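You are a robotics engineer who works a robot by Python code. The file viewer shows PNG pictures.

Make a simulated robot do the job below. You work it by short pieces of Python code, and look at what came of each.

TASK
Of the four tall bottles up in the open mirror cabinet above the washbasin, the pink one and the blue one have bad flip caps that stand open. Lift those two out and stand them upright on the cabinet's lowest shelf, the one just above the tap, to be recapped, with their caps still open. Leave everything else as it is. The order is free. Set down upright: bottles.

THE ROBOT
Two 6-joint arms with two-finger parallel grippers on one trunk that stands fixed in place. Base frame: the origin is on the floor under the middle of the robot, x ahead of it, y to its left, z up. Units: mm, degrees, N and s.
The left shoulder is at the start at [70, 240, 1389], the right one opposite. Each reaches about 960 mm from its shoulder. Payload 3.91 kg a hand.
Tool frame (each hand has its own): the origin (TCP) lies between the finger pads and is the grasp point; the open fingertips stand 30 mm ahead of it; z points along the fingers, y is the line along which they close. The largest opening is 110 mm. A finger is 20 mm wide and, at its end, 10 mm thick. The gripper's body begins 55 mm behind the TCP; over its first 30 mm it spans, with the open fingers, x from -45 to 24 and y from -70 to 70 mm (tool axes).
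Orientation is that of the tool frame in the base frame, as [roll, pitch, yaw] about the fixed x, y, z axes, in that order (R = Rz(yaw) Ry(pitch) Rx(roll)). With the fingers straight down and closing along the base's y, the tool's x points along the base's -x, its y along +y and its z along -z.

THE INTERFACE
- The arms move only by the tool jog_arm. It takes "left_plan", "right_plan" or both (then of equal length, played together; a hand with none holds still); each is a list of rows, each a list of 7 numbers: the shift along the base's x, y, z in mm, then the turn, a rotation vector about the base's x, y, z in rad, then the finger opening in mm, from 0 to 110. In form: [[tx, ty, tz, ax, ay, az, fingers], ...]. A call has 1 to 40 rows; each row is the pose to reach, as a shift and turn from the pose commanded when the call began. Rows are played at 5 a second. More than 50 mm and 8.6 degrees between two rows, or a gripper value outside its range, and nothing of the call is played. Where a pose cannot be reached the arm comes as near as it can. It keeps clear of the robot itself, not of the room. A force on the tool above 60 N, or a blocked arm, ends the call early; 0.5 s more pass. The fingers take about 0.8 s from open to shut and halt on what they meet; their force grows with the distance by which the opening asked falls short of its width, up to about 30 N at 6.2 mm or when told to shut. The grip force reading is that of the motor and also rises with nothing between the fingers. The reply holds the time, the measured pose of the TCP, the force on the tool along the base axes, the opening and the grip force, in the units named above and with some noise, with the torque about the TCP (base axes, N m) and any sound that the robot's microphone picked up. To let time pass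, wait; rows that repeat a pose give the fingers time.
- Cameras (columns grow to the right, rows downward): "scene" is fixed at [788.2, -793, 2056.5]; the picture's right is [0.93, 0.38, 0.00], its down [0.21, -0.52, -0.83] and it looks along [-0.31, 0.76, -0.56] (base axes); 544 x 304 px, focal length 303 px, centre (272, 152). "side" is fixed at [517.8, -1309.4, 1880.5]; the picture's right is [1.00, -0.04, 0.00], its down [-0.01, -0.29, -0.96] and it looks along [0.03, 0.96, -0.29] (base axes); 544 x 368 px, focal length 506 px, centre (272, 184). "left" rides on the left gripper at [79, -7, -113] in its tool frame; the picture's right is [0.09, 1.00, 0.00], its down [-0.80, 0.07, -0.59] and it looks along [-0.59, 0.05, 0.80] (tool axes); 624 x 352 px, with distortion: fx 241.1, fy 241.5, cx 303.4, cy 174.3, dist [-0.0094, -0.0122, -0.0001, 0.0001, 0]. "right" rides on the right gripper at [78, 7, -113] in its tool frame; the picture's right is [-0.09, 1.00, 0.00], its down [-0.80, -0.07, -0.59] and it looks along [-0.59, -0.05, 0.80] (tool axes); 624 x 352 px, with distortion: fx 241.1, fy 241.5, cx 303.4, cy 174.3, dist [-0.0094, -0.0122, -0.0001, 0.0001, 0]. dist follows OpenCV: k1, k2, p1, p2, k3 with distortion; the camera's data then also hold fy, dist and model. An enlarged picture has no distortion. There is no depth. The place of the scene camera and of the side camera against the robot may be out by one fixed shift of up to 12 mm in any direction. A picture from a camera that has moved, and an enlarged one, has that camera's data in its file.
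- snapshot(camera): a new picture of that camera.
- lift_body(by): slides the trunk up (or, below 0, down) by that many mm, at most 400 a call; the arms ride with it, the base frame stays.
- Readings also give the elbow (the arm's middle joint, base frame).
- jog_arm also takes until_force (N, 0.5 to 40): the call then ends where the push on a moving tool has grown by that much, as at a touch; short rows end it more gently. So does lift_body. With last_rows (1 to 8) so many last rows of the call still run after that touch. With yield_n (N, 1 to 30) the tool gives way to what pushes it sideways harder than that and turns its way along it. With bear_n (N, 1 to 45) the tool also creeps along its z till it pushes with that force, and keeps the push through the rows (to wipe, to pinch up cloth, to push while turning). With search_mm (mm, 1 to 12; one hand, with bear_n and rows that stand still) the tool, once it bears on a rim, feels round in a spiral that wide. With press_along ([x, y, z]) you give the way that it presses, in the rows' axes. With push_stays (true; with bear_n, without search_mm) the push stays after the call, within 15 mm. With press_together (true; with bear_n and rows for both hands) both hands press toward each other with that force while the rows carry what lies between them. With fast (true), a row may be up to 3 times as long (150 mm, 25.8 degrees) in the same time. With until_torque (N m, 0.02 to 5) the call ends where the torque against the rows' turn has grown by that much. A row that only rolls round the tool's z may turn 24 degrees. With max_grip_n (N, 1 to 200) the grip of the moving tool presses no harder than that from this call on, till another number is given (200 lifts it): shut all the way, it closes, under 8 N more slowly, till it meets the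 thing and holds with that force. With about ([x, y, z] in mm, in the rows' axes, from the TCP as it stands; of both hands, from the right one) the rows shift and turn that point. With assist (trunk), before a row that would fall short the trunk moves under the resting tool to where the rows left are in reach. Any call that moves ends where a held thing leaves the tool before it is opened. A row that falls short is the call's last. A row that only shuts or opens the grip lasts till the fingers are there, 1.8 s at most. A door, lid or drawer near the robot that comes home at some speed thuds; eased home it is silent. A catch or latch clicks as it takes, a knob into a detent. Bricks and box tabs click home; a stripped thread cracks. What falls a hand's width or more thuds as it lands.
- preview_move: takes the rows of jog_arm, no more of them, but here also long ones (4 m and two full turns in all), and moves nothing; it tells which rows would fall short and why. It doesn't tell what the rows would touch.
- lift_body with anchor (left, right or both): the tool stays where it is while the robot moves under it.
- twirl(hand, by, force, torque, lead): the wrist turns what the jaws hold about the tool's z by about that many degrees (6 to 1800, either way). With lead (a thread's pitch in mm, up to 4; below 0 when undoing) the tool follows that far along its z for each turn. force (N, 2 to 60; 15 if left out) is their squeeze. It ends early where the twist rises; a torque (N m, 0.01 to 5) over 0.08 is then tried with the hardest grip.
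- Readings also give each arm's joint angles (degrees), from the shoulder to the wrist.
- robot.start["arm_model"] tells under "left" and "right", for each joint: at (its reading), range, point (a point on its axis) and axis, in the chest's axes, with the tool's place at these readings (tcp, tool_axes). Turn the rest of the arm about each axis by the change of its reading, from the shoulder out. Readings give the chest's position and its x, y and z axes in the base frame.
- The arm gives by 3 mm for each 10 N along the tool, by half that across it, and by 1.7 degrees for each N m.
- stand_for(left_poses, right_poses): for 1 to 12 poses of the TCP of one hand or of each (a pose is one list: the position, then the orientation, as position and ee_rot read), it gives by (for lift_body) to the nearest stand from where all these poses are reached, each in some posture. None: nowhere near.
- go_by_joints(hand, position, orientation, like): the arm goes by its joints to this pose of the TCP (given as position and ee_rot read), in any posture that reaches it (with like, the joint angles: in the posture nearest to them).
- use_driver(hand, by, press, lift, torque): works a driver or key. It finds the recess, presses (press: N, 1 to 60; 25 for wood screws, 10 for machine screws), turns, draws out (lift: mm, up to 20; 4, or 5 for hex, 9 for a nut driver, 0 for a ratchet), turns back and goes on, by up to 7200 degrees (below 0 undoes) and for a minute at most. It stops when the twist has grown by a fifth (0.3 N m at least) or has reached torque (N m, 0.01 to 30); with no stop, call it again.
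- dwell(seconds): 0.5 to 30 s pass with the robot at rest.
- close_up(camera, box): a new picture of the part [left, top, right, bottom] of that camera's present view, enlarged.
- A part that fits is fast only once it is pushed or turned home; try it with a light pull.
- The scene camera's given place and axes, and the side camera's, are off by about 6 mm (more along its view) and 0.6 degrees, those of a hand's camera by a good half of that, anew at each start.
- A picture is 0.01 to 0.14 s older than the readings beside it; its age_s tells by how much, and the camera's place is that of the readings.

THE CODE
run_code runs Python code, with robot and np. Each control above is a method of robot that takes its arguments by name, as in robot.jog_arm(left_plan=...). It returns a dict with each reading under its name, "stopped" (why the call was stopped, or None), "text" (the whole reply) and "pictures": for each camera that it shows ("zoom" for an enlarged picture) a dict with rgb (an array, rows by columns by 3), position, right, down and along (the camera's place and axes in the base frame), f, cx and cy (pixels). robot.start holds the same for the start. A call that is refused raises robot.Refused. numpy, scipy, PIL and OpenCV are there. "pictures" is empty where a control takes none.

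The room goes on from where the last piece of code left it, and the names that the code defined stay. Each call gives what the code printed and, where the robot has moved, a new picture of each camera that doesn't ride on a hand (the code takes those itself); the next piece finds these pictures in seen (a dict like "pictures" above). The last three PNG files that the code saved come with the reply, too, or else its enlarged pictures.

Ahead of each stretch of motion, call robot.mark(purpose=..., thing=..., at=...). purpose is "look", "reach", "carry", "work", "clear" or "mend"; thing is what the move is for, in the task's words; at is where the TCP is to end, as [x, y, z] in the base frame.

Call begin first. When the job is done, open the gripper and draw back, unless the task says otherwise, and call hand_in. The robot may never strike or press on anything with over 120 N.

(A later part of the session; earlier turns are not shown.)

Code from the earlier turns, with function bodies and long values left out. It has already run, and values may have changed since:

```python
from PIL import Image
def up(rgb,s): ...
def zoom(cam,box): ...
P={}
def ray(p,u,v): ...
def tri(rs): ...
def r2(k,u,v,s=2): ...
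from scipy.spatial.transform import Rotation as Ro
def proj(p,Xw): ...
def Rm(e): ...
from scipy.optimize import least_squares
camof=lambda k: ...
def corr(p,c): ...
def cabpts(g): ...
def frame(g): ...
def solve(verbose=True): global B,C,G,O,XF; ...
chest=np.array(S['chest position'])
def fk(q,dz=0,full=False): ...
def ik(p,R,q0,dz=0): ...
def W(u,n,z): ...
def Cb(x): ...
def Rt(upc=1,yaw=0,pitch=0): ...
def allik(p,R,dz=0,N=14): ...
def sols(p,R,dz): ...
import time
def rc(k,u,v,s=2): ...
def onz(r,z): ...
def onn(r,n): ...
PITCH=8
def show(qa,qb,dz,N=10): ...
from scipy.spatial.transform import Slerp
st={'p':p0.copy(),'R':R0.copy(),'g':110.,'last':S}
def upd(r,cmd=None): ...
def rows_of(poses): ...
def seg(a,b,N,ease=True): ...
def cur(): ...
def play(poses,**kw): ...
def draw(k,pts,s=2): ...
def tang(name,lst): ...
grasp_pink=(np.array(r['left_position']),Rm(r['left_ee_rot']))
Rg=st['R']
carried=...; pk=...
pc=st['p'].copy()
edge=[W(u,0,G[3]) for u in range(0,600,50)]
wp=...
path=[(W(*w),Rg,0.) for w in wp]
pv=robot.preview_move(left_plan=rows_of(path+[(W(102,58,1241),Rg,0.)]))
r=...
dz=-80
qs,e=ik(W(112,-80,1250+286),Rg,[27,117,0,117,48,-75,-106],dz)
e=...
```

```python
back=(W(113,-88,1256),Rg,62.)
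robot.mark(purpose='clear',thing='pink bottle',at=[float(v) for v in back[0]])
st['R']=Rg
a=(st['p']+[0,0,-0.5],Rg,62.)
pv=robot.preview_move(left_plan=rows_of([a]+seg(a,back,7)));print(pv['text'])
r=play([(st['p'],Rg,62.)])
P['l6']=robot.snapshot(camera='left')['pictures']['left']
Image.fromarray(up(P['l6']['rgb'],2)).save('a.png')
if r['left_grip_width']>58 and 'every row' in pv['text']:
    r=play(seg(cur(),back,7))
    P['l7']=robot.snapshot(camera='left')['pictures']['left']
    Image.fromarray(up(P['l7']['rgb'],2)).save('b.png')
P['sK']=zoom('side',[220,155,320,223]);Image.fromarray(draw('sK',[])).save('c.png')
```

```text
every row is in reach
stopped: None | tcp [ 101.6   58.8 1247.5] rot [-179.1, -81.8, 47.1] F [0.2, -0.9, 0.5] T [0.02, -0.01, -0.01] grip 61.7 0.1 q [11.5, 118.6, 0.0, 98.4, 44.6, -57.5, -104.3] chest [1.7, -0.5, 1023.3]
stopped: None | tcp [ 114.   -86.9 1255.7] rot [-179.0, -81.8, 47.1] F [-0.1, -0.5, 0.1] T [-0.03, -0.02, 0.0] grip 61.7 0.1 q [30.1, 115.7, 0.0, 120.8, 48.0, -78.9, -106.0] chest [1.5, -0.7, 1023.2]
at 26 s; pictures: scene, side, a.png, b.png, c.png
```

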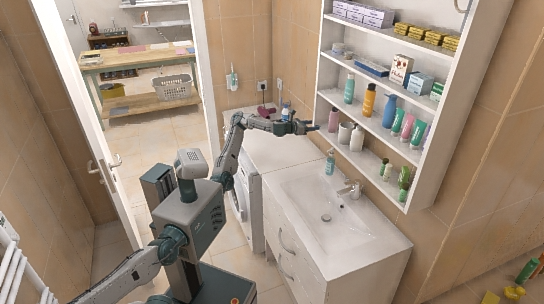

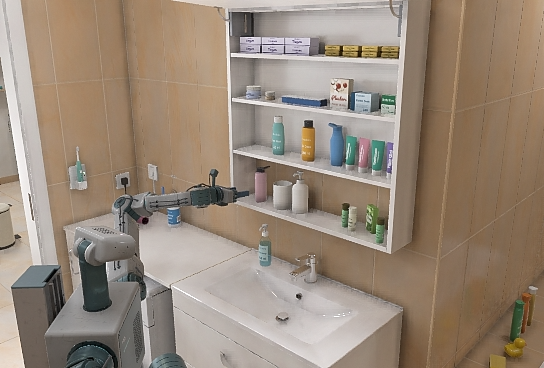

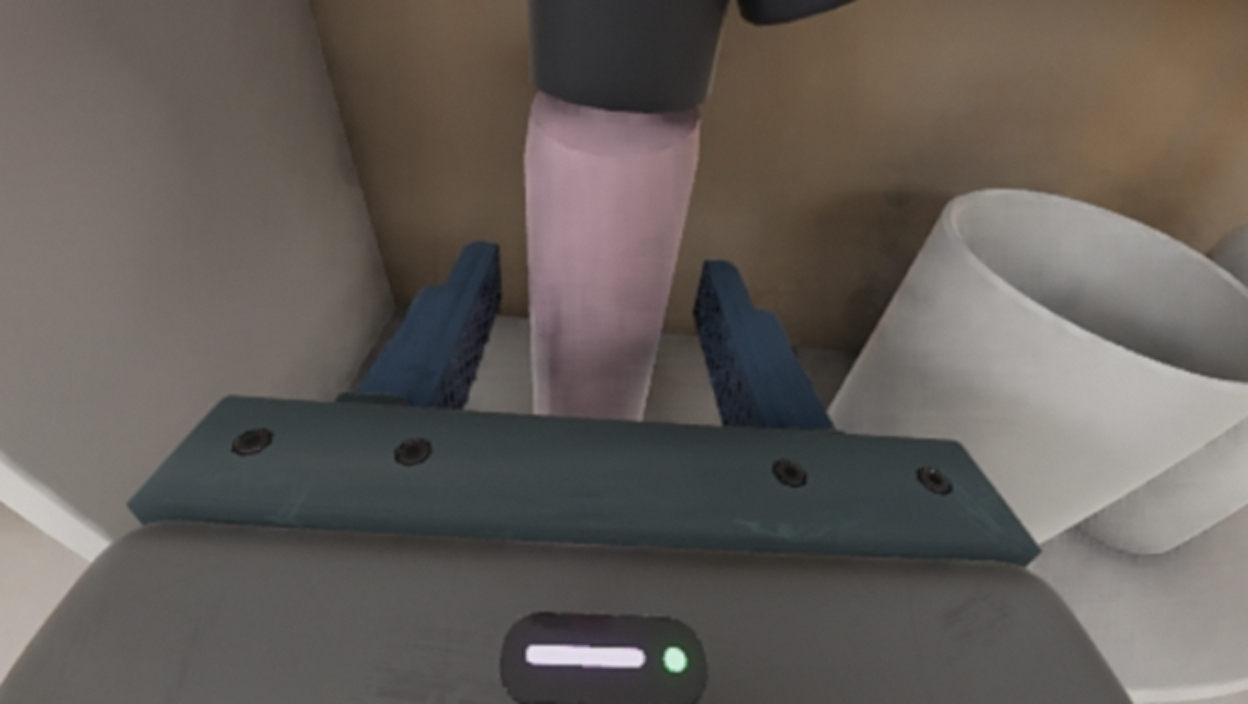

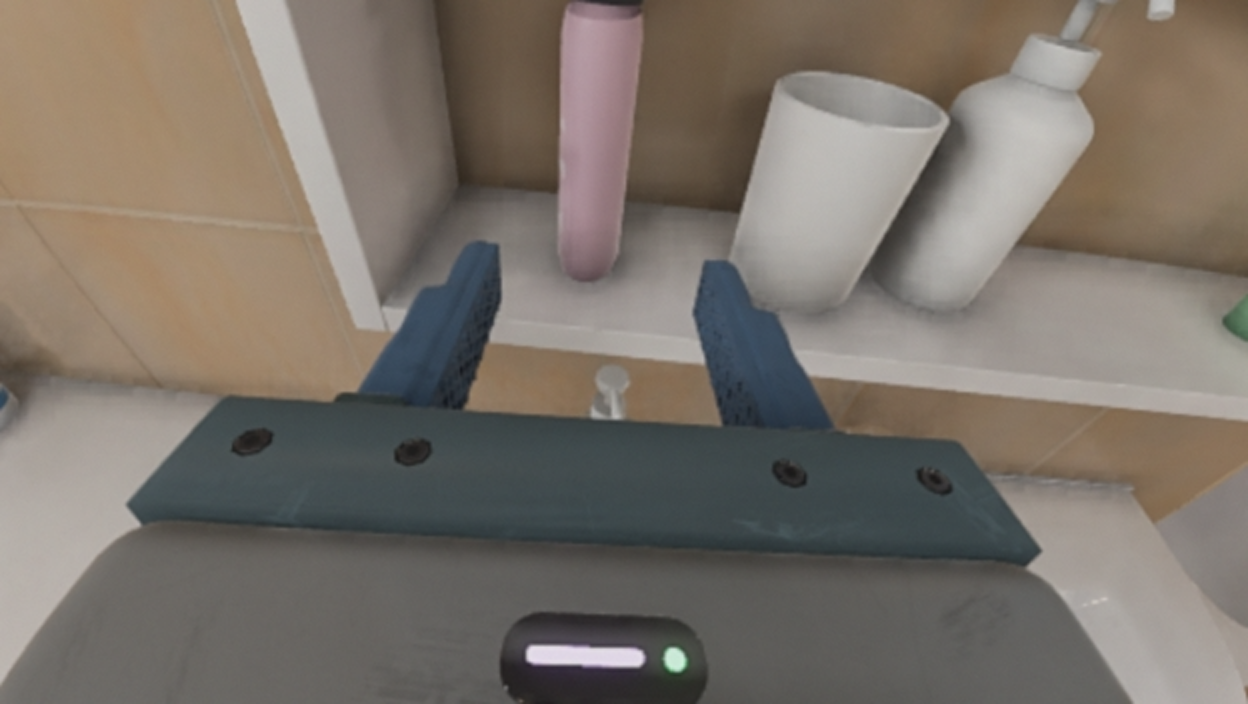

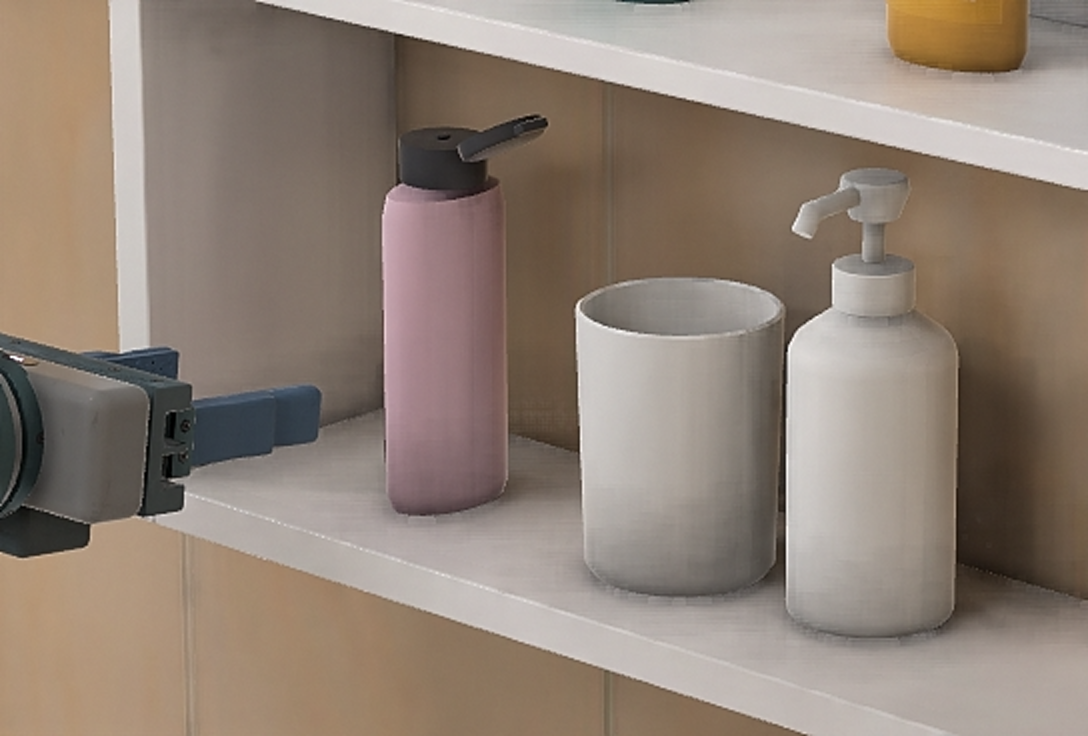

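```python
robot.mark(purpose='reach',thing='blue bottle',at=[float(v) for v in W(471,66,1470)])
pc=st['p'].copy()
r=robot.lift_body(by=295);upd(r,(pc+[0,0,295],Rg))
dz=r['chest position'][2]-chest[2];qs=np.array(r['left_joint angles']);print(dz,Cb(fk(qs,dz)[0]))
def roll(R,a): return R@Ro.from_rotvec([0,0,np.radians(a)]).as_matrix()
bpre=(W(471,-55,1484),Rt(1,0,PITCH),62.)
for rl in(-6,6):
    mid=(W(195,-92,1510),roll(Rt(1,6,4),rl),62.)
    qe,e=ik(mid[0],mid[1],[50,50,0,120,0,-100,-145],dz);print(rl,qe,e)
    show(qs,qe,dz,6)
    q=qe
    for p,R,g in seg(mid,bpre,6,False):
        q,e=ik(p,R,q,dz);print('   jog',Cb(p),q,round(e,1))
```

```text
stopped: None | tcp [ 112.3  -87.4 1550.3] rot [-179.0, -81.8, 47.1] F [-0.5, -0.1, -0.6] T [0.01, 0.03, -0.01] grip 61.7 0.0 q [30.3, 115.4, 0.0, 120.8, 48.0, -79.1, -106.2] chest [1.1, -1.0, 1318.0]
-71.5 [ 112.   -89.6 1552.5]
-6 [  56.6   56.8    0.   126.    13.6 -103.4 -143.5] 5.234870074366139e-12
[  30.3  115.4    0.   120.8   48.   -79.1 -106.2] tcp [ 112.   -89.6 1552.5] maxn -57 wrist [ 122.  -277.3 1580. ] elbow [-205.4 -391.2 1480.7]
[  34.7  105.6    0.   121.7   42.3  -83.1 -112.4] tcp [ 109.3  -82.  1539. ] maxn -50 wrist [ 115.  -270.3 1563.1] elbow [-205.  -356.2 1420.9]
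[  39.1   95.9    0.   122.5   36.5  -87.2 -118.6] tcp [ 114.5  -76.7 1526.8] maxn -46 wrist [ 115.9 -265.6 1547.8] elbow [-189.1 -321.8 1363.8]
[  43.4   86.1    0.   123.4   30.8  -91.2 -124.9] tcp [ 126.7  -74.4 1517.2] maxn -44 wrist [ 123.6 -263.5 1535.3] elbow [-158.4 -289.4 1312.1]
[  47.8   76.3    0.   124.3   25.1  -95.3 -131.1] tcp [ 144.9  -75.8 1511. ] maxn -43 wrist [ 137.1 -265.  1526.7] elbow [-114.4 -260.5 1268.4]
[  52.2   66.5    0.   125.2   19.4  -99.3 -137.3] tcp [ 168.1  -81.4 1508.5] maxn -47 wrist [ 154.9 -270.4 1522.6] elbow [ -59.2 -236.7 1234.4]
[  56.6   56.8    0.   126.    13.6 -103.4 -143.5] tcp [ 195.  -92. 1510.] maxn -56 wrist [ 175.3 -280.5 1523.3] elbow [   4.8 -219.6 1211.5]
   jog [ 241.   -85.8 1505.7] [  60.4   40.6    0.   123.3   -1.7 -105.5 -156.5] 0.0
   jog [ 287.   -79.7 1501.3] [  62.2   28.3    0.   119.6  -14.1 -103.2 -164.6] 0.0
   jog [ 333.   -73.5 1497. ] [  63.2   18.6    0.   115.   -24.2  -99.  -169.1] 0.0
   jog [ 379.   -67.3 1492.7] [  64.    10.7    0.   109.5  -32.3  -94.2 -170.7] 0.0
   jog [ 425.   -61.2 1488.3] [  65.1    4.5    0.   103.2  -39.2  -89.6 -170.1] 0.0
   jog [ 471.  -55. 1484.] [  66.5   -0.5    0.    96.   -45.1  -85.5 -167.7] 0.0
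6 [  56.6   56.8    0.   126.    13.6 -103.4 -155.5] 2.409119403685965e-13
[  30.3  115.4    0.   120.8   48.   -79.1 -106.2] tcp [ 112.   -89.6 1552.5] maxn -57 wrist [ 122.  -277.3 1580. ] elbow [-205.4 -391.2 1480.7]
[  34.7  105.6    0.   121.7   42.3  -83.1 -114.4] tcp [ 109.3  -82.  1539. ] maxn -51 wrist [ 115.  -270.3 1563.1] elbow [-205.  -356.2 1420.9]
[  39.1   95.9    0.   122.5   36.5  -87.2 -122.6] tcp [ 114.5  -76.7 1526.8] maxn -47 wrist [ 115.9 -265.6 1547.8] elbow [-189.1 -321.8 1363.8]
[  43.4   86.1    0.   123.4   30.8  -91.2 -130.9] tcp [ 126.7  -74.4 1517.2] maxn -43 wrist [ 123.6 -263.5 1535.3] elbow [-158.4 -289.4 1312.1]
[  47.8   76.3    0.   124.3   25.1  -95.3 -139.1] tcp [ 144.9  -75.8 1511. ] maxn -43 wrist [ 137.1 -265.  1526.7] elbow [-114.4 -260.5 1268.4]
[  52.2   66.5    0.   125.2   19.4  -99.3 -147.3] tcp [ 168.1  -81.4 1508.5] maxn -47 wrist [ 154.9 -270.4 1522.6] elbow [ -59.2 -236.7 1234.4]
[  56.6   56.8    0.   126.    13.6 -103.4 -155.5] tcp [ 195.  -92. 1510.] maxn -55 wrist [ 175.3 -280.5 1523.3] elbow [   4.8 -219.6 1211.5]
   jog [ 241.   -85.8 1505.7] [  60.4   40.5    0.   123.4   -1.8 -105.5 -166.5] 0.0
   jog [ 287.   -79.7 1501.3] [  61.9   28.7    0.   119.8  -13.7 -102.9 -172. ] 2.2
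   jog [ 333.   -73.5 1497. ] [  62.1   20.2    0.   115.3  -22.2  -98.1 -172. ] 12.6
   jog [ 379.   -67.3 1492.7] [  63.4   11.4    0.   109.3  -31.7  -93.2 -172. ] 12.2
   jog [ 425.   -61.2 1488.3] [  65.     4.4    0.   103.2  -39.3  -89.4 -172. ] 0.4
   jog [ 471.  -55. 1484.] [  66.5   -0.5    0.    96.   -45.1  -85.5 -167.7] 0.0
at 31 s; pictures: scene, side
```

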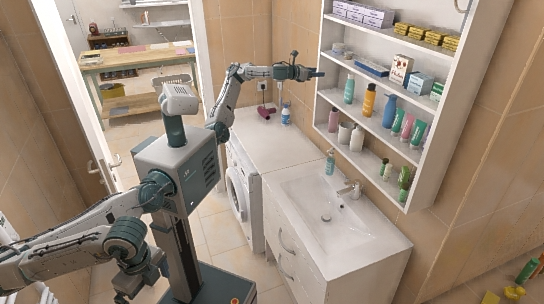

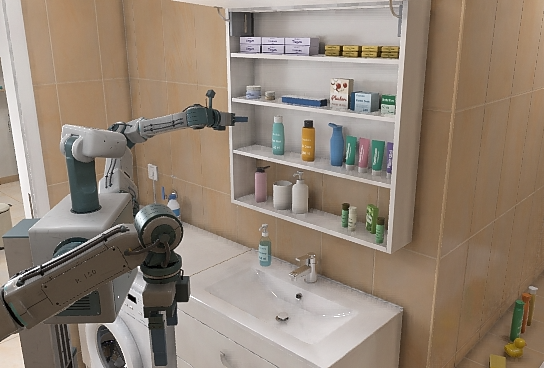

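```python
mid=(W(195,-92,1510),roll(Rt(1,6,4),-12),62.)
qe,e=ik(mid[0],mid[1],[50,50,0,120,0,-100,-145],dz);print(qe,e)
r=robot.go_by_joints(hand='left',position=[float(v) for v in mid[0]],orientation=[float(v) for v in Ro.from_matrix(mid[1]).as_euler('xyz',degrees=True)],like=[float(v) for v in qe])
upd(r,mid[:2])
bpre=(W(471,-52,1480),Rt(1,0,6),64.)
path=seg(cur(),bpre,10)
q=np.array(r['left_joint angles'])
for p,R,g in path:
    q,e=ik(p,R,q,dz);print('   jog',Cb(p),q,round(e,1))
pv=robot.preview_move(left_plan=rows_of(path));print(pv['text'])
if 'every row' in pv['text'] and r['left_joint angles'][1]<80 and not r['stopped']:
    r=play(path)
    P['l8']=robot.snapshot(camera='left')['pictures']['left']
    Image.fromarray(up(P['l8']['rgb'],2)).save('a.png')
```

```text
[  56.6   56.8    0.   126.    13.6 -103.4 -137.5] 2.5810038098781446e-12
stopped: None | tcp [ 195.8  -92.6 1510.6] rot [109.4, -77.4, 110.1] F [-0.1, 0.2, 0.2] T [0.01, -0.01, 0.03] grip 61.7 0.1 q [17.1, 123.2, 0.0, 126.2, 39.5, -68.6, -75.2] chest [1.4, -1.0, 1318.0]
   jog [ 212.7  -89.4 1508.1] [ 11.5 130.    0.  125.2  39.4 -65.8 -68. ] 0.0
   jog [ 237.   -85.9 1505.4] [  5.8 138.    0.  123.7  40.4 -63.1 -60.7] 0.0
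   jog [ 266.2  -81.7 1502.3] [  0.1 146.2   0.  121.6  42.1 -60.5 -54.1] 0.0
   jog [ 298.8  -77.  1498.7] [ -2.8 147.    0.  120.3  39.6 -58.9 -52.4] 23.4
   jog [ 333.  -72. 1495.] [ -5.3 147.    0.  119.   36.4 -57.3 -51.3] 50.8
   jog [ 367.2  -67.  1491.3] [ -7.7 147.    0.  117.7  33.2 -55.7 -50.1] 78.4
   jog [ 399.8  -62.3 1487.7] [ -9.8 147.    0.  116.5  30.2 -54.2 -49.1] 105.0
   jog [ 429.   -58.1 1484.6] [-11.6 147.    0.  115.3  27.5 -52.8 -48.2] 129.1
   jog [ 453.3  -54.6 1481.9] [-13.1 147.    0.  114.4  25.2 -51.7 -47.4] 149.2
   jog [ 471.  -52. 1480.] [-14.1 147.    0.  113.7  23.6 -50.9 -46.8] 163.9
left hand would fall short: row 4, 5, 6, 7, 8, 9, 10 (row 4: joint 2 at its end (1 is at the shoulder); short by 31.0 mm and 1.0 degrees; another posture of the arm reaches the last pose; with assist the robot looks for a place from which the rows are in reach)
at 33 s; pictures: scene, side
```

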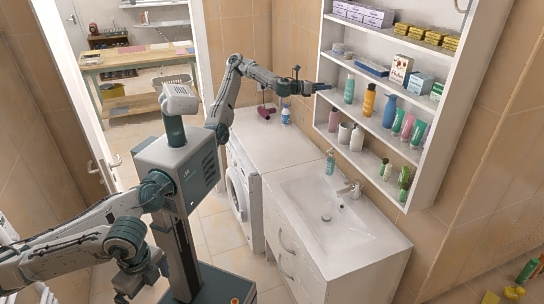

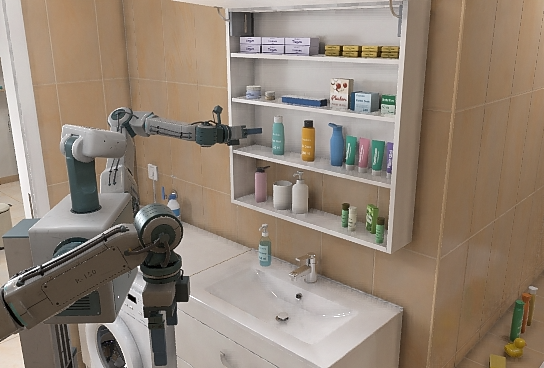

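```python
print(r['text'])
qs=np.array(r['left_joint angles'])
body=[[0,45,30],[0,-45,30],[100,0,-115],[85,0,-100],[-45,0,-55],[20,55,-55],[20,-55,-55],[-20,55,-55],[-20,-55,-55]]
def clear(qa,qb,dz,N=20):
    m=-1e9;L=0;pp=None;zs=[];dev=0
    a=fk(qa,dz)[0];b=fk(qb,dz)[0]
    for s in np.linspace(0,1,N+1):
        p,R,pts=fk(qa+(qb-qa)*s,dz,True)
        m=max(m,max(Cb(p+R@v)[1] for v in body),Cb(pts[5])[1]+60,Cb(pts[3])[1]+80)
        if pp is not None:L+=np.linalg.norm(p-pp)
        pp=p;zs.append(p[2]);t=np.clip((p-a)@(b-a)/((b-a)@(b-a)),0,1);dev=max(dev,np.linalg.norm(p-a-t*(b-a)))
    return 'maxn %.0f len %.0f z %.0f..%.0f dev %.0f'%(m,L,min(zs),max(zs),dev)
for end,yw,rl in [((260,-110,1490),6,-12),((300,-130,1490),6,-12),((330,-160,1480),0,-12),((380,-180,1470),0,-12),((420,-200,1470),0,-12),((471,-200,1470),0,-8),((420,-160,1480),40,-12),((471,-160,1480),45,-12),((471,-190,1480),60,-12)]:
    for q in sols(W(*end),roll(Rt(1,yw,4),rl),dz):
        print(end,yw,q,clear(qs,q,dz))
```

```text
clock: 32.8
left_position: [492.9, 537.1, 1510.6]
left_ee_rot: [109.4, -77.4, 110.1]
left_ft_force: [-0.1, 0.2, 0.2]
left_torque: [0.01, -0.01, 0.03]
left_grip_width: 61.7
left_finger_force: 0.1
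left_joint angles: [17.1, 123.2, 0.0, 126.2, 39.5, -68.6, -75.2]
left_elbow: [26.6, 584.1, 1538.8]
right_position: [351.9, -529.7, 1368.3]
right_ee_rot: [-180.0, -0.1, 180.0]
right_ft_force: [-0.6, -0.1, 0.2]
right_torque: [-0.01, 0.01, -0.01]
right_grip_width: 110.1
right_finger_force: 0.0
right_joint angles: [29.1, 104.4, 0.0, 111.3, 114.1, -112.0, 22.3]
right_elbow: [37.8, -636.1, 1416.9]
trunk travel left (down, up): [-814.0, 126.0]
chest position: [1.4, -1.0, 1318.0]
chest axes: [[1.0, 0.0, -0.0011], [0.0, 1.0, 0.0001], [0.0011, -0.0001, 1.0]]
(260, -110, 1490) 6 [  58.8   35.6    0.   127.4   -6.2 -107.2 -151.7] maxn -39 len 162 z 1484..1512 dev 43
(260, -110, 1490) 6 [  2.9 144.4   0.  127.4  39.8 -63.6 -49.9] maxn -61 len 72 z 1490..1512 dev 3
(260, -110, 1490) 6 [   3.   144.4    0.   127.4 -140.2   63.6  130.1] maxn -59 len 581 z 1395..1574 dev 172
(300, -130, 1490) 6 [ 60.9  22.1   0.  127.3 160.9 106.9  18.8] maxn -61 len 754 z 1468..1656 dev 209
(300, -130, 1490) 6 [  60.9   22.1    0.   127.3  -19.2 -106.9 -161.3] maxn -34 len 203 z 1479..1512 dev 42
(330, -160, 1480) 0 [ 60.4   5.8   0.  127.4 139.5 101.9   9.1] maxn -60 len 726 z 1464..1634 dev 190
(330, -160, 1480) 0 [  60.4    5.8    0.   127.4  -40.5 -101.9 -170.9] maxn -29 len 236 z 1471..1512 dev 45
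(380, -180, 1470) 0 [ 58.5  -7.4   0.  124.8 128.5  93.2   6.8] maxn -58 len 679 z 1457..1610 dev 160
(420, -200, 1470) 0 [ 57.9 -17.3   0.  121.6 120.3  86.5   6.8] maxn -56 len 635 z 1454..1594 dev 132
(471, -200, 1470) 0 [ 57.9 -22.5   0.  114.4 115.1  81.    8.1] maxn -53 len 586 z 1454..1580 dev 102
(471, -200, 1470) 0 [  57.9  -22.5    0.   114.4  -64.9  -81.  -171.9] maxn 11 len 443 z 1427..1512 dev 113
(420, -160, 1480) 40 [  59.2   19.8    0.   124.9   12.8  -97.3 -157. ] maxn -26 len 331 z 1439..1512 dev 76
(471, -160, 1480) 45 [  59.9   12.9    0.   119.9   11.6  -93.1 -161.6] maxn -10 len 397 z 1429..1512 dev 94
(471, -190, 1480) 60 [  59.1   20.3    0.   121.4   32.8  -90.3 -158.2] maxn -24 len 399 z 1423..1512 dev 93
(471, -190, 1480) 60 [  59.1   20.4    0.   121.4 -147.2   90.2   21.8] maxn -52 len 445 z 1480..1594 dev 124
at 33 s; pictures: none, as the robot has not moved
```

```python
def pose6(p,R): return [float(v) for v in np.r_[p,Ro.from_matrix(R).as_euler('xyz',degrees=True)]]
for end,yw,pt,rl in [((295,-125,1490),6,4,-12),((295,-125,1495),6,-4,-12),((320,-125,1495),15,-4,-12),((340,-130,1490),22,-2,-12),((330,-135,1490),15,0,-15),((300,-125,1480),8,0,-12)]:
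    R=roll(Rt(1,yw,pt),rl)
    print(robot.stand_for(left_poses=[pose6(W(*end),R)])['text'])
    for s in ([60,22,0,127,161,107,19],[60,22,0,127,-19,-107,-160],[3,144,0,127,40,-63,-50]):
        q,e=ik(W(*end),R,s,dz)
        print('  ',end,yw,pt,q,round(e,1),clear(qs,q,dz))
```

```text
by: 0.0
   (295, -125, 1490) 6 4 [ 60.6  24.1   0.  127.  162.8 106.8  20.2] 0.0 maxn -61 len 753 z 1468..1658 dev 211
   (295, -125, 1490) 6 4 [  60.6   24.1    0.   127.   -17.2 -106.8 -159.9] 0.0 maxn -34 len 198 z 1480..1512 dev 42
   (295, -125, 1490) 6 4 [  1.5 147.    0.  128.4  37.9 -62.1 -45.5] 24.5 maxn -61 len 91 z 1485..1512 dev 5
by: 0.0
   (295, -125, 1495) 6 -4 [ 56.8  25.2   0.  128.7 161.9  97.8  22.3] 0.0 maxn -61 len 711 z 1461..1644 dev 197
   (295, -125, 1495) 6 -4 [  56.9   25.2    0.   128.7  -18.1  -97.8 -157.7] 0.0 maxn -35 len 173 z 1483..1512 dev 35
   (295, -125, 1495) 6 -4 [ -1.  147.    0.  129.8  28.9 -69.4 -39.9] 20.4 maxn -61 len 92 z 1491..1512 dev 5
by: 0.0
   (320, -125, 1495) 15 -4 [ 57.2  20.7   0.  127.8 164.   95.3  21. ] 19.8 maxn -61 len 706 z 1459..1638 dev 187
   (320, -125, 1495) 15 -4 [  56.5   27.1    0.   128.3   -7.7  -95.6 -154.6] 0.0 maxn -33 len 197 z 1475..1512 dev 43
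   (320, -125, 1495) 15 -4 [ -1.4 147.    0.  129.   23.  -62.3 -36.8] 15.5 maxn -61 len 121 z 1492..1515 dev 10
by: 0.0
   (340, -130, 1490) 22 -2 [ 58.   15.5   0.  127.5 164.   96.2  18.3] 38.6 maxn -61 len 716 z 1457..1634 dev 182
   (340, -130, 1490) 22 -2 [  56.7   27.8    0.   128.1    0.2  -95.8 -153.1] 0.0 maxn -33 len 221 z 1466..1512 dev 49
   (340, -130, 1490) 22 -2 [ -1.3 147.    0.  128.6  19.5 -55.4 -34.8] 13.6 maxn -61 len 146 z 1488..1517 dev 14
by: 0.0
   (330, -135, 1490) 15 0 [ 59.   18.5   0.  128.  164.  100.5  21.7] 12.8 maxn -61 len 732 z 1461..1643 dev 193
   (330, -135, 1490) 15 0 [  58.6   22.6    0.   128.3  -10.4 -100.9 -155.3] 0.0 maxn -33 len 219 z 1470..1512 dev 46
   (330, -135, 1490) 15 0 [  0.  147.    0.  129.7  26.3 -58.7 -35.8] 27.6 maxn -61 len 125 z 1485..1513 dev 10
by: 0.0
   (300, -125, 1480) 8 0 [ 56.6  25.    0.  128.9 164.  101.3  22.8] 2.5 maxn -61 len 729 z 1461..1643 dev 203
   (300, -125, 1480) 8 0 [  56.5   25.8    0.   128.9  -14.9 -101.4 -156.7] 0.0 maxn -35 len 186 z 1471..1512 dev 42
   (300, -125, 1480) 8 0 [ -1.2 147.    0.  129.9  31.  -65.6 -40.3] 18.7 maxn -61 len 102 z 1477..1512 dev 5
at 33 s; pictures: scene, side
```

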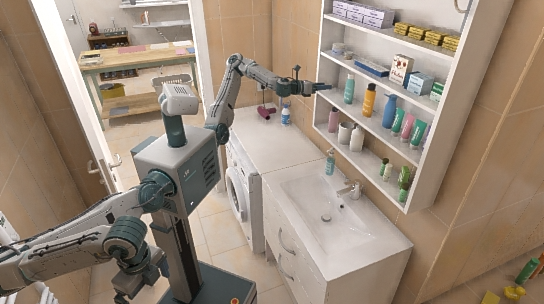

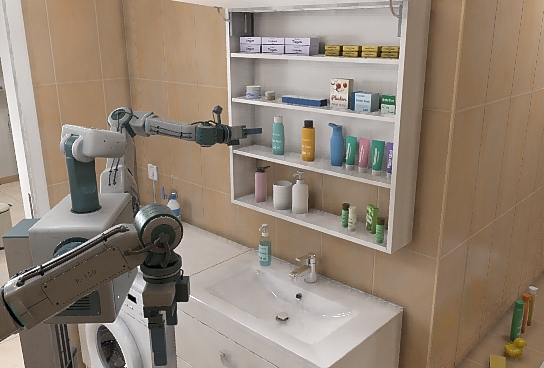

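```python
mid=(W(330,-138,1490),roll(Rt(1,15,0),-15),62.)
qe,e=ik(mid[0],mid[1],[58,22,0,128,-10,-100,-155],dz);print(qe,e,clear(qs,qe,dz))
try:
    r=robot.go_by_joints(hand='left',position=pose6(*mid[:2])[:3],orientation=pose6(*mid[:2])[3:],like=[float(v) for v in qe])
    upd(r,mid[:2])
    path=seg(cur(),bpre,8)
    q=np.array(r['left_joint angles'])
    for p,R,g in path:
        q,e=ik(p,R,q,dz);print('   jog',Cb(p),q,round(e,1))
    pv=robot.preview_move(left_plan=rows_of(path));print(pv['text'])
    if 'every row' in pv['text'] and r['left_joint angles'][1]<80 and not r['stopped']:
        r=play(path)
        P['l8']=robot.snapshot(camera='left')['pictures']['left']
        Image.fromarray(up(P['l8']['rgb'],2)).save('a.png')
except robot.Refused as ex_: print('refused',ex_)
```

```text
[  58.7   22.1    0.   128.7  -10.8 -101.3 -155.7] 9.87530114605348e-14 maxn -34 len 219 z 1470..1512 dev 46
refused it found no way there; nothing moved
at 33 s; pictures: scene, side
```

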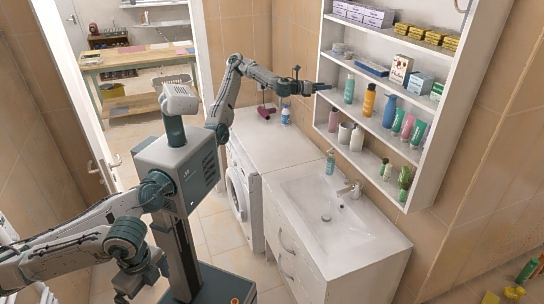

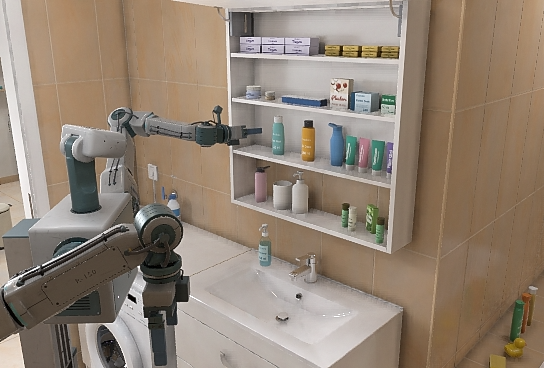

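```python
def desc(q):
    p,R=fk(q,dz);z=B.T@R[:,2]
    return 'tcp %s yaw %.0f pitch %.0f rot_to_pre %.0f'%(Cb(p),np.degrees(np.arctan2(z[0],z[1])),-np.degrees(np.arcsin(z[2])),np.degrees(Ro.from_matrix(R.T@bpre[1]).magnitude()))
for q in ([55,28,0,134,0,-98,-145],[52,28,0,137,0,-98,-145],[55,28,0,135,10,-100,-140],[52,28,0,135,-10,-100,-145],[45,28,0,134,0,-90,-140],[45,28,0,132,0,-80,-140],[40,28,0,130,0,-70,-135],[45,20,0,132,-10,-80,-145]):
    q=np.array(q,float);print(q,desc(q),clear(qs,q,dz))
for end,yw,pt,rl in [((450,-170,1480),0,4,-6),((460,-150,1480),0,4,-6),((471,-130,1480),0,4,-3),((471,-100,1480),0,4,0),((440,-190,1480),0,0,-6)]:
    for q in sols(W(*end),roll(Rt(1,yw,pt),rl),dz):
        print(end,yw,q,clear(qs,q,dz))
```

```text
[  55.   28.    0.  134.    0.  -98. -145.] tcp [ 329.8 -161.7 1483.8] yaw 23 pitch -4 rot_to_pre 31 maxn -47 len 212 z 1461..1512 dev 47
[  52.   28.    0.  137.    0.  -98. -145.] tcp [ 330.2 -174.6 1466.1] yaw 24 pitch -4 rot_to_pre 31 maxn -50 len 217 z 1449..1512 dev 51
[  55.   28.    0.  135.   10. -100. -140.] tcp [ 354.5 -180.7 1470.2] yaw 32 pitch -0 rot_to_pre 38 maxn -50 len 251 z 1444..1512 dev 58
[  52.   28.    0.  135.  -10. -100. -145.] tcp [ 302.1 -152.1 1464.1] yaw 13 pitch -3 rot_to_pre 25 maxn -46 len 182 z 1457..1512 dev 43
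[  45.   28.    0.  134.    0.  -90. -140.] tcp [ 353.4 -149.4 1424.8] yaw 25 pitch -2 rot_to_pre 33 maxn -41 len 242 z 1417..1512 dev 60
[  45.   28.    0.  132.    0.  -80. -140.] tcp [ 365.2 -144.3 1449.3] yaw 28 pitch -10 rot_to_pre 38 maxn -36 len 240 z 1433..1512 dev 59
[  40.   28.    0.  130.    0.  -70. -135.] tcp [ 383.2 -134.2 1427.3] yaw 31 pitch -13 rot_to_pre 44 maxn -29 len 259 z 1416..1512 dev 63
[  45.   20.    0.  132.  -10.  -80. -145.] tcp [ 372.2 -149.3 1445.2] yaw 23 pitch -11 rot_to_pre 36 maxn -33 len 252 z 1430..1512 dev 63
(450, -170, 1480) 0 [ 60.3 -14.5   0.  114.  122.   85.3   6.4] maxn -54 len 611 z 1461..1600 dev 120
(460, -150, 1480) 0 [ 60.9 -12.2   0.  110.5 123.9  84.7   9.3] maxn -54 len 605 z 1464..1602 dev 117
(460, -150, 1480) 0 [  60.9  -12.2    0.   110.5  -56.1  -84.7 -170.7] maxn 21 len 428 z 1441..1512 dev 109
(471, -130, 1480) 0 [ 61.7 -10.2   0.  106.8 125.4  83.6   9.2] maxn -38 len 598 z 1467..1603 dev 113
(471, -130, 1480) 0 [  61.7  -10.2    0.   106.8  -54.6  -83.6 -170.8] maxn 33 len 452 z 1439..1513 dev 118
(471, -100, 1480) 0 [ 62.6  -6.    0.  103.3 129.1  83.    9. ] maxn -12 len 599 z 1471..1609 dev 114
(471, -100, 1480) 0 [  62.7   -6.     0.   103.3  -50.9  -83.  -171. ] maxn 46 len 463 z 1441..1515 dev 124
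(440, -190, 1480) 0 [ 57.6 -17.7   0.  118.2 119.9  80.4   3.8] maxn -55 len 596 z 1453..1588 dev 116
at 33 s; pictures: none, as the robot has not moved
```

```python
cands=[np.array([52,28,0,137,0,-98,-145.])]
q2,e=ik(W(445,-180,1480),roll(Rt(1,0,2),-10),[58,-16,0,117,120,82,3],dz);cands.append(q2)
done=False
for qe in cands:
    p,R=fk(qe,dz)
    al=sols(p,R,dz)
    print(qe,[(q,clear(qs,q,dz)) for q in al])
    if any(float(clear(qs,q,dz).split()[1])>-30 for q in al): continue
    try:
        r=robot.go_by_joints(hand='left',position=pose6(p,R)[:3],orientation=pose6(p,R)[3:],like=[float(v) for v in qe])
        upd(r,(p,R));done=True;break
    except robot.Refused as ex_: print('refused',ex_)
if done:
    path=seg(cur(),bpre,8)
    q=np.array(r['left_joint angles'])
    for p,R,g in path:
        q,e=ik(p,R,q,dz);print('   jog',Cb(p),q,round(e,1))
    pv=robot.preview_move(left_plan=rows_of(path));print(pv['text'])
    if 'every row' in pv['text'] and r['left_joint angles'][1]<80 and not r['stopped']:
        r=play(path)
        P['l8']=robot.snapshot(camera='left')['pictures']['left']
        Image.fromarray(up(P['l8']['rgb'],2)).save('a.png')
```

```text
[  52.   28.    0.  137.    0.  -98. -145.] [(array([  52.,   28.,    0.,  137.,   -0.,  -98., -145.]), 'maxn -50 len 217 z 1449..1512 dev 51')]
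refused it found no way there; nothing moved
[ 58.9 -16.1   0.  116.1 120.9  82.9   9.1] [(array([ 58.9, -16.1,   0. , 116.1, 120.9,  82.9,   9.1]), 'maxn -55 len 603 z 1457..1594 dev 119'), (array([  59. ,  -16.1,    0. ,  116.1,  -59.1,  -83. , -170.9]), 'maxn 6 len 395 z 1443..1512 dev 98')]
at 33 s; pictures: scene, side
```

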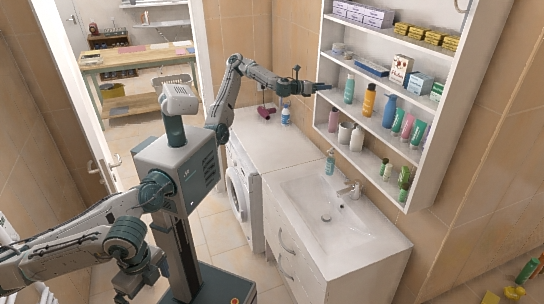

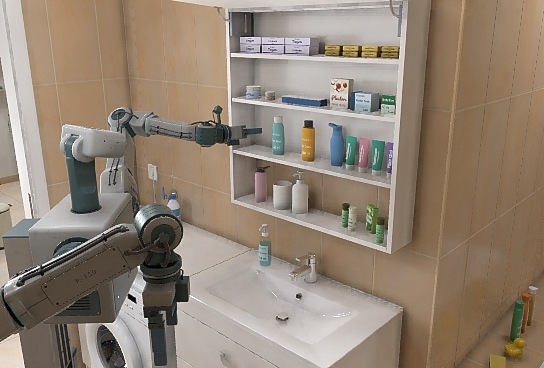

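```python
q2,e=ik(W(450,-175,1480),Rt(1,0,2),[58,-16,0,117,120,82,3],dz)
done=False
for qe in [q2]:
    p,R=fk(qe,dz)
    al=sols(p,R,dz)
    print(qe,[(q,clear(qs,q,dz)) for q in al])
    if any(float(clear(qs,q,dz).split()[1])>-30 for q in al): continue
    try:
        r=robot.go_by_joints(hand='left',position=pose6(p,R)[:3],orientation=pose6(p,R)[3:],like=[float(v) for v in qe])
        upd(r,(p,R));done=True;break
    except robot.Refused as ex_: print('refused',ex_)
if done:
    bpre=(W(471,-52,1483),Rt(1,0,6),64.)
    path=seg(cur(),bpre,5)
    q=np.array(r['left_joint angles'])
    for p,R,g in path:
        q,e=ik(p,R,q,dz);print('   jog',Cb(p),q,round(e,1))
    pv=robot.preview_move(left_plan=rows_of(path));print(pv['text'])
    if 'every row' in pv['text'] and r['left_joint angles'][1]<80 and not r['stopped']:
        r=play(path)
        P['l8']=robot.snapshot(camera='left')['pictures']['left']
        Image.fromarray(up(P['l8']['rgb'],2)).save('a.png')
```

```text
[ 59.1 -15.7   0.  115.  121.1  82.6   0.1] [(array([ 59.1, -15.7,   0. , 115. , 121.1,  82.6,   0.1]), 'maxn -54 len 599 z 1458..1594 dev 116')]
refused it found no way there; nothing moved
at 33 s; pictures: scene, side
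```

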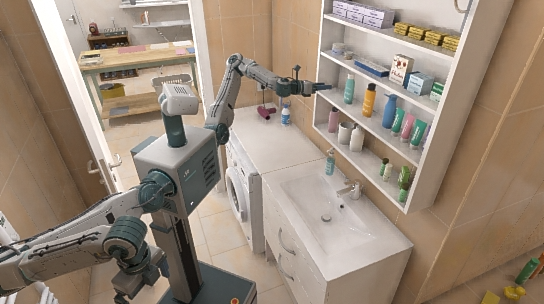

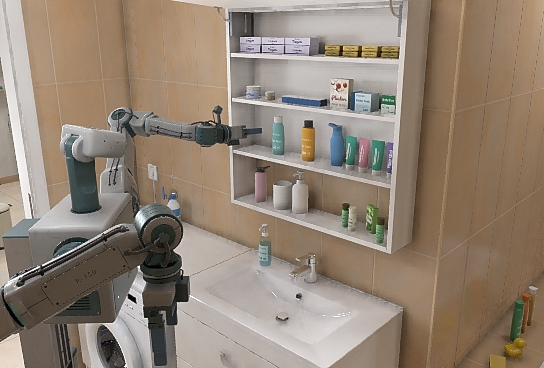

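```python
tests={'nf1':fk(np.array([52,28,0,137,0,-98,-145.]),dz),'nf0':mid[:2],'flip':fk(q2,dz),'bpre':bpre[:2],
'f2':(W(400,-140,1480),Rt(1,0,2)),'f3':(W(430,-150,1480),Rt(1,0,-10)),'f4':(W(471,-140,1480),Rt(1,15,-10)),'grasp':(W(471,66,1470),Rt(1,0,6)),'put':(W(430,55,1253),Rt(1,0,6)),'putout':(W(430,-60,1268),Rt(1,0,6))}
for k,(p,R) in tests.items():
    print(k,robot.stand_for(left_poses=[pose6(p,R)])['text'],'|',robot.preview_move(left_plan=rows_of([(p,R,62.)]))['text'])
    print('     ',[(q,clear(qs,q,dz)) for q in sols(p,R,dz)])
print(robot.stand_for(right_poses=[pose6(*tests[k]) for k in('bpre','grasp','put','putout')])['text'])
```

```text
nf1 by: 0.0 | left hand would fall short: row 1 (row 1: joint 2 at its end (1 is at the shoulder); short by 21.0 mm and 2.0 degrees; another posture of the arm reaches the last pose; with assist the robot looks for a place from which the rows are in reach)
      [(array([  52.,   28.,    0.,  137.,   -0.,  -98., -145.]), 'maxn -50 len 217 z 1449..1512 dev 51')]
nf0 by: 0.0 | left hand would fall short: row 1 (row 1: joint 2 at its end (1 is at the shoulder); short by 48.0 mm and 3.0 degrees; another posture of the arm reaches the last pose; with assist the robot looks for a place from which the rows are in reach)
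      [(array([  58.7,   22.1,    0. ,  128.7,  -10.8, -101.3, -155.7]), 'maxn -34 len 219 z 1470..1512 dev 46')]
flip by: 0.0 | left hand would fall short: row 1 (row 1: joint 2 at its end (1 is at the shoulder); short by 202.0 mm and 10.0 degrees; another posture of the arm reaches the last pose; with assist the robot looks for a place from which the rows are in reach)
      [(array([ 59.1, -15.7,   0. , 115. , 121.1,  82.6,   0.1]), 'maxn -54 len 599 z 1458..1594 dev 116')]
bpre by: 0.0 | left hand would fall short: row 1 (row 1: joint 2 at its end (1 is at the shoulder); short by 205.0 mm and 10.0 degrees; another posture of the arm reaches the last pose; with assist the robot looks for a place from which the rows are in reach)
      [(array([ 65.1,  -0.3,   0. ,  96.5, 134.6,  82.9,  12.9]), 'maxn 32 len 612 z 1479..1620 dev 117'), (array([  65.2,   -0.3,    0. ,   96.4,  -45.4,  -82.9, -167. ]), 'maxn 75 len 496 z 1443..1521 dev 141')]
f2 by: 0.0 | left hand would fall short: row 1 (row 1: joint 2 at its end (1 is at the shoulder); short by 144.0 mm and 9.0 degrees; another posture of the arm reaches the last pose; with assist the robot looks for a place from which the rows are in reach)
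      [(array([ 59.5,  -3.2,   0. , 117.8, 132.2,  89. ,   0.9]), 'maxn -56 len 646 z 1462..1615 dev 149')]
f3 by: 0.0 | left hand would fall short: row 1 (row 1: joint 2 at its end (1 is at the shoulder); short by 173.0 mm and 14.0 degrees; another posture of the arm reaches the last pose; with assist the robot looks for a place from which the rows are in reach)
      [(array([ 53.8,  -8.9,   0. , 117.2, 126.4,  70.6,   3.8]), 'maxn -55 len 552 z 1447..1579 dev 109')]
f4 by: 0.0 | left hand would fall short: row 1 (row 1: joint 2 at its end (1 is at the shoulder); short by 195.0 mm and 13.0 degrees; another posture of the arm reaches the last pose; with assist the robot looks for a place from which the rows are in reach)
      [(array([ 54.1,  -5.1,   0. , 116.4, 144.8,  70.6,   3. ]), 'maxn -56 len 592 z 1444..1580 dev 107')]
grasp by: 100.0 | left hand would fall short: row 1 (row 1: joint 2 at its end (1 is at the shoulder); short by 222.0 mm and 9.0 degrees; another posture of the arm reaches the last pose; with assist the robot looks for a place from which the rows are in reach)
      [(array([ 69.7,   9.3,   0. ,  77.6, 142.2,  71.7,  22. ]), 'maxn 137 len 609 z 1470..1626 dev 144'), (array([  69.7,    9.3,    0. ,   77.6,  -37.8,  -71.7, -158. ]), 'maxn 158 len 605 z 1441..1541 dev 194')]
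put by: 0.0 | left hand would fall short: row 1 (row 1: joint 2 at its end (1 is at the shoulder); short by 202.0 mm and 8.0 degrees; another posture of the arm reaches the last pose; with assist the robot looks for a place from which the rows are in reach)
      [(array([ 42.7,  14. ,   0. ,  90.7, 142.4,  64. ,  35. ]), 'maxn 108 len 579 z 1253..1512 dev 83'), (array([  42.7,   14. ,    0. ,   90.7,  -37.6,  -64. , -145. ]), 'maxn 123 len 527 z 1253..1513 dev 149')]
putout by: 0.0 | left hand would fall short: row 1 (row 1: joint 2 at its end (1 is at the shoulder); short by 207.0 mm and 8.0 degrees; another posture of the arm reaches the last pose; with assist the robot looks for a place from which the rows are in reach)
      [(array([ 36.5,   4. ,   0. , 109.3, 135.8,  72.9,  25.7]), 'maxn 1 len 591 z 1268..1512 dev 111'), (array([  36.5,    4. ,    0. ,  109.3,  -44.2,  -72.9, -154.3]), 'maxn 45 len 439 z 1268..1512 dev 115')]
by: None
at 33 s; pictures: scene, side
```

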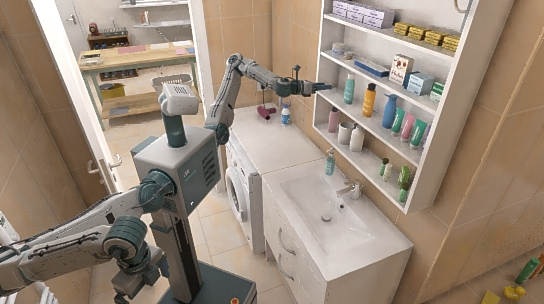

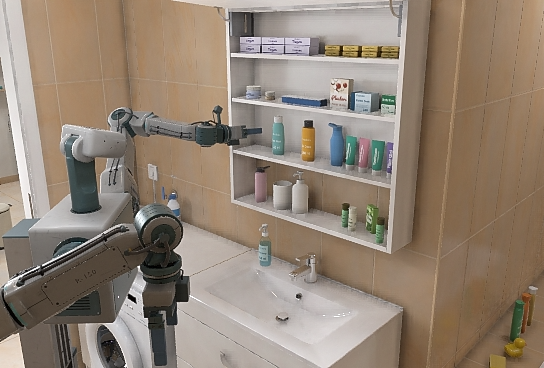

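```python
def tryjoint(p,R,like=None):
    global r
    try:
        kw={} if like is None else {'like':[float(v) for v in like]}
        r=robot.go_by_joints(hand='left',position=pose6(p,R)[:3],orientation=pose6(p,R)[3:],**kw)
        upd(r,(p,R));return True
    except robot.Refused as ex_:
        print('   refused',ex_);return False
done=False
for k in ['nf0','nf1','f3','f4','flip','f2']:
    print(k);t=time.time()
    done=tryjoint(*tests[k]);print(time.time()-t)
    if done: break
```

```text
nf0
   refused it found no way there; nothing moved
0.17212891578674316
nf1
   refused it found no way there; nothing moved
0.14752888679504395
f3
   refused it found no way there; nothing moved
0.1486952304840088
f4
   refused it found no way there; nothing moved
0.15730738639831543
flip
   refused it found no way there; nothing moved
0.14907503128051758
f2
   refused it found no way there; nothing moved
0.17673325538635254
at 33 s; pictures: scene, side
```

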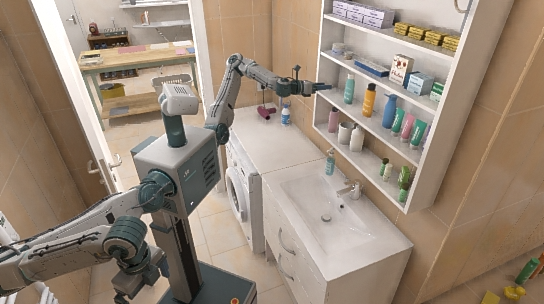

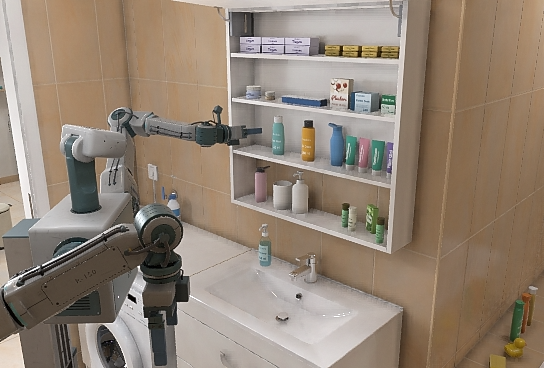

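```python
off=st['p']-fk(qs,dz)[0];print(off)
bpre=(W(471,-55,1482),Rt(1,0,6),64.)
qe=np.array([58,30,0,129,-8,-103,-150.])
def crosspath(delta,N=16,rollp=0,qe=qe):
    out=[];sc=(qs[1]-90)/(qs[1]-qe[1])
    for i in range(1,N+1):
        s=i/N;p,R=fk(qs+(qe-qs)*s,dz)
        w=np.exp(-((s-sc)/0.2)**2)
        rp=rollp*(s-sc)/0.12*np.exp(-0.5*((s-sc)/0.12)**2)
        out.append((p+off+[0,delta*w,0],roll(R,-rp),62.))
    return out+seg(out[-1],bpre,8)
for rp in(0,10):
  for d in(-3,-1,0,1,2,4,8):
    pth=crosspath(d,16,rp)
    print(rp,d,robot.preview_move(left_plan=rows_of(pth))['text'][:230])
print([Cb(p[0]) for p in pth])
```

```text
[ 2.5  0.5 -1.6]
0 -3 left hand would fall short: row 16, 17, 18, 19, 20, 21, 22, 23, 24 (row 16: joint 2 at its end (1 is at the shoulder); short by 13.0 mm and 1.0 degrees; another posture of the arm reaches the last pose; with assist the robot looks
0 -1 every row is in reach
0 0 every row is in reach
0 1 every row is in reach
0 2 every row is in reach
0 4 left hand would fall short: row 6 (row 6: the arm can't take that pose from this posture; short by 4.0 mm and 1.0 degrees; another posture of the arm reaches the last pose; with assist the robot looks for a place from which the ro
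0 8 left hand would fall short: row 5, 6 (row 5: the arm can't take that pose from this posture; short by 5.0 mm and 1.0 degrees; another posture of the arm reaches the last pose; with assist the robot looks for a place from which the
10 -3 left hand would fall short: row 16, 17, 18, 19, 20, 21, 22, 23, 24 (row 16: joint 2 at its end (1 is at the shoulder); short by 13.0 mm and 1.0 degrees; another posture of the arm reaches the last pose; with assist the robot looks
10 -1 every row is in reach
10 0 every row is in reach
10 1 every row is in reach
10 2 every row is in reach
10 4 every row is in reach
10 8 left hand would fall short: row 5, 6 (row 5: the arm can't take that pose from this posture; short by 5.0 mm and 2.0 degrees; another posture of the arm reaches the last pose; with assist the robot looks for a place from which the
[array([ 185.3,  -86.6, 1508. ]), array([ 177.6,  -81.4, 1505.1]), array([ 171.5,  -76.4, 1501.6]), array([ 167.4,  -71.8, 1497.7]), array([ 166. ,  -68.2, 1493.6]), array([ 167.7,  -66.3, 1489.6]), array([ 172.6,  -66.2, 1485.8]), array([ 180.2,  -67.8, 1482.5]), array([ 189.9,  -70.4, 1479.8]), array([ 201.1,  -73.8, 1477.9]), array([ 213.6,  -78.2, 1476.9]), array([ 227.4,  -83.7, 1477. ]), array([ 242.5,  -90.7, 1478.2]), array([ 258.7,  -99.4, 1480.7]), array([ 275.8, -110.1, 1484.4]), array([ 293.7, -122.9, 1489.3]), array([ 308.6, -117.2, 1488.7]), array([ 329.7, -109.1, 1487.8]), array([ 355. ,  -99.4, 1486.8]), array([ 382.3,  -88.9, 1485.7]), array([ 409.7,  -78.5, 1484.5]), array([ 435. ,  -68.8, 1483.5]), array([ 456.1,  -60.7, 1482.6]), array([ 471.,  -55., 1482.])]
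at 33 s; pictures: scene, side
```

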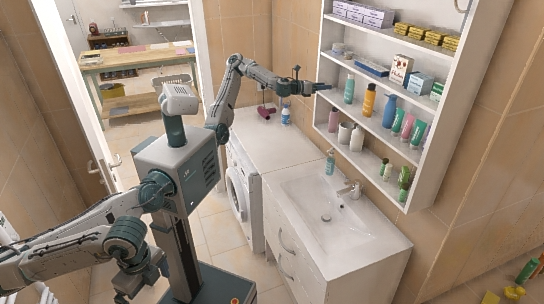

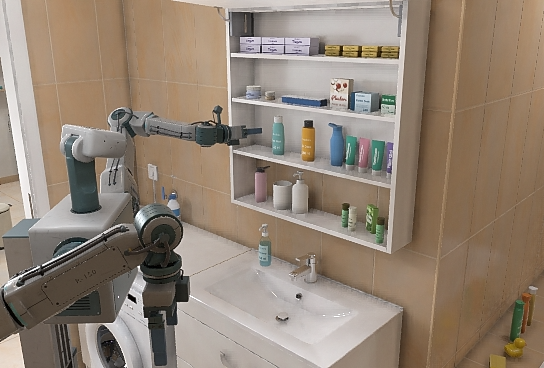

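```python
def ikj2(u,n,R,j2,q0):
    idx=[0,3,4,5,6]
    def f(x):
        q=np.zeros(7);q[idx]=x;q[1]=j2;a,b=fk(q,dz)
        return np.r_[Cb(a+off)[:2]-[u,n],300*Ro.from_matrix(b@R.T).as_rotvec()]
    s=least_squares(f,np.array(q0)[idx]);q=np.zeros(7);q[idx]=s.x;q[1]=j2;return q
N=13;q=qs.copy();base=[]
sl=Slerp([0,1],Ro.from_matrix([st['R'],roll(Rt(1,12,0),-14)]))
for i in range(1,N+1):
    s=i/N;R=sl(s).as_matrix();j2=qs[1]+(45-qs[1])*s
    q=ikj2(195+60*s**2.5,-92,R,j2,q);p=fk(q,dz)[0]+off
    base.append((p,R,j2));print(Cb(p),q)
def cp2(d):
    out=[(p+[0,d*np.exp(-((j2-90)/18)**2),0],R,62.) for p,R,j2 in base]
    return out+seg(out[-1],bpre,10)
for p,R,g in cp2(0)[N:]:
    q,e=ik(p,R,q,dz);print('  ',Cb(p),q,round(e,1))
for d in(-2,-1,0,1,2,3,4): print(d,robot.preview_move(left_plan=rows_of(cp2(d)))['text'][:150])
```

```text
[ 195.1  -92.  1487.5] [ 17.5 117.2   0.  128.3  35.1 -72.  -76.9]
[ 195.6  -92.  1467.9] [ 18.  111.2   0.  130.   31.3 -75.  -79.5]
[ 196.5  -92.  1452.1] [ 19.  105.2   0.  131.2  27.9 -77.6 -83. ]
[ 198.2  -92.  1439.9] [ 20.4  99.1   0.  132.1  24.9 -79.8 -87.1]
[ 200.5  -92.  1431.6] [ 22.4  93.1   0.  132.6  22.4 -81.8 -92. ]
[ 203.7  -92.  1427.3] [ 25.   87.1   0.  132.8  20.3 -83.6 -97.4]
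[ 207.8  -92.  1427.3] [  28.2   81.1    0.   132.7   18.6  -85.5 -103.3]
[ 212.8  -92.  1431.3] [  32.1   75.1    0.   132.4   17.1  -87.5 -109.5]
[ 218.9  -92.  1439.3] [  36.5   69.1    0.   131.8   15.6  -89.7 -116. ]
[ 226.1  -92.  1450.8] [  41.3   63.     0.   130.9   13.9  -92.  -122.6]
[ 234.5  -92.  1465.6] [  46.3   57.     0.   129.6   12.   -94.3 -129.2]
[ 244.1  -92.  1483.7] [  51.6   51.     0.   128.     9.5  -96.5 -135.8]
[ 255.   -92.  1505.3] [  57.    45.     0.   125.9    6.5  -98.5 -142.2]
   [ 268.8  -89.6 1503.8] [  57.9   39.9    0.   124.5    1.6  -98.7 -146.7] 0.0
   [ 287.8  -86.4 1501.8] [  59.1   33.7    0.   122.8   -4.4  -98.7 -152. ] 0.0
   [ 310.7  -82.5 1499.3] [  60.1   27.3    0.   120.5  -11.2  -97.8 -157.2] 0.0
   [ 336.2  -78.1 1496.5] [  61.    21.     0.   117.6  -18.1  -96.  -161.7] 0.0
   [ 363.   -73.5 1493.7] [  61.8   15.3    0.   114.2  -24.6  -93.5 -165. ] 0.0
   [ 389.8  -68.9 1490.8] [  62.5   10.4    0.   110.4  -30.5  -90.8 -167.1] 0.0
   [ 415.3  -64.5 1488. ] [  63.3    6.3    0.   106.5  -35.6  -88.2 -168.1] 0.0
   [ 438.2  -60.6 1485.5] [  64.     3.2    0.   102.7  -39.9  -86.  -168.2] 0.0
   [ 457.2  -57.4 1483.5] [  64.7    0.9    0.    99.3  -43.3  -84.3 -167.9] 0.0
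   [ 471.  -55. 1482.] [  65.3   -0.6    0.    96.7  -45.7  -83.2 -167.4] 0.0
-2 left hand would fall short: row 16, 17, 18, 19, 20, 21, 22, 23 (row 16: joint 2 at its end (1 is at the shoulder); short by 22.0 mm and 2.0 degrees; a
-1 every row is in reach
0 every row is in reach
1 every row is in reach
2 every row is in reach
3 every row is in reach
4 left hand would fall short: row 5, 6 (row 5: the arm can't take that pose from this posture; short by 5.0 mm and 0.0 degrees; another posture of the a
at 33 s; pictures: scene, side
```

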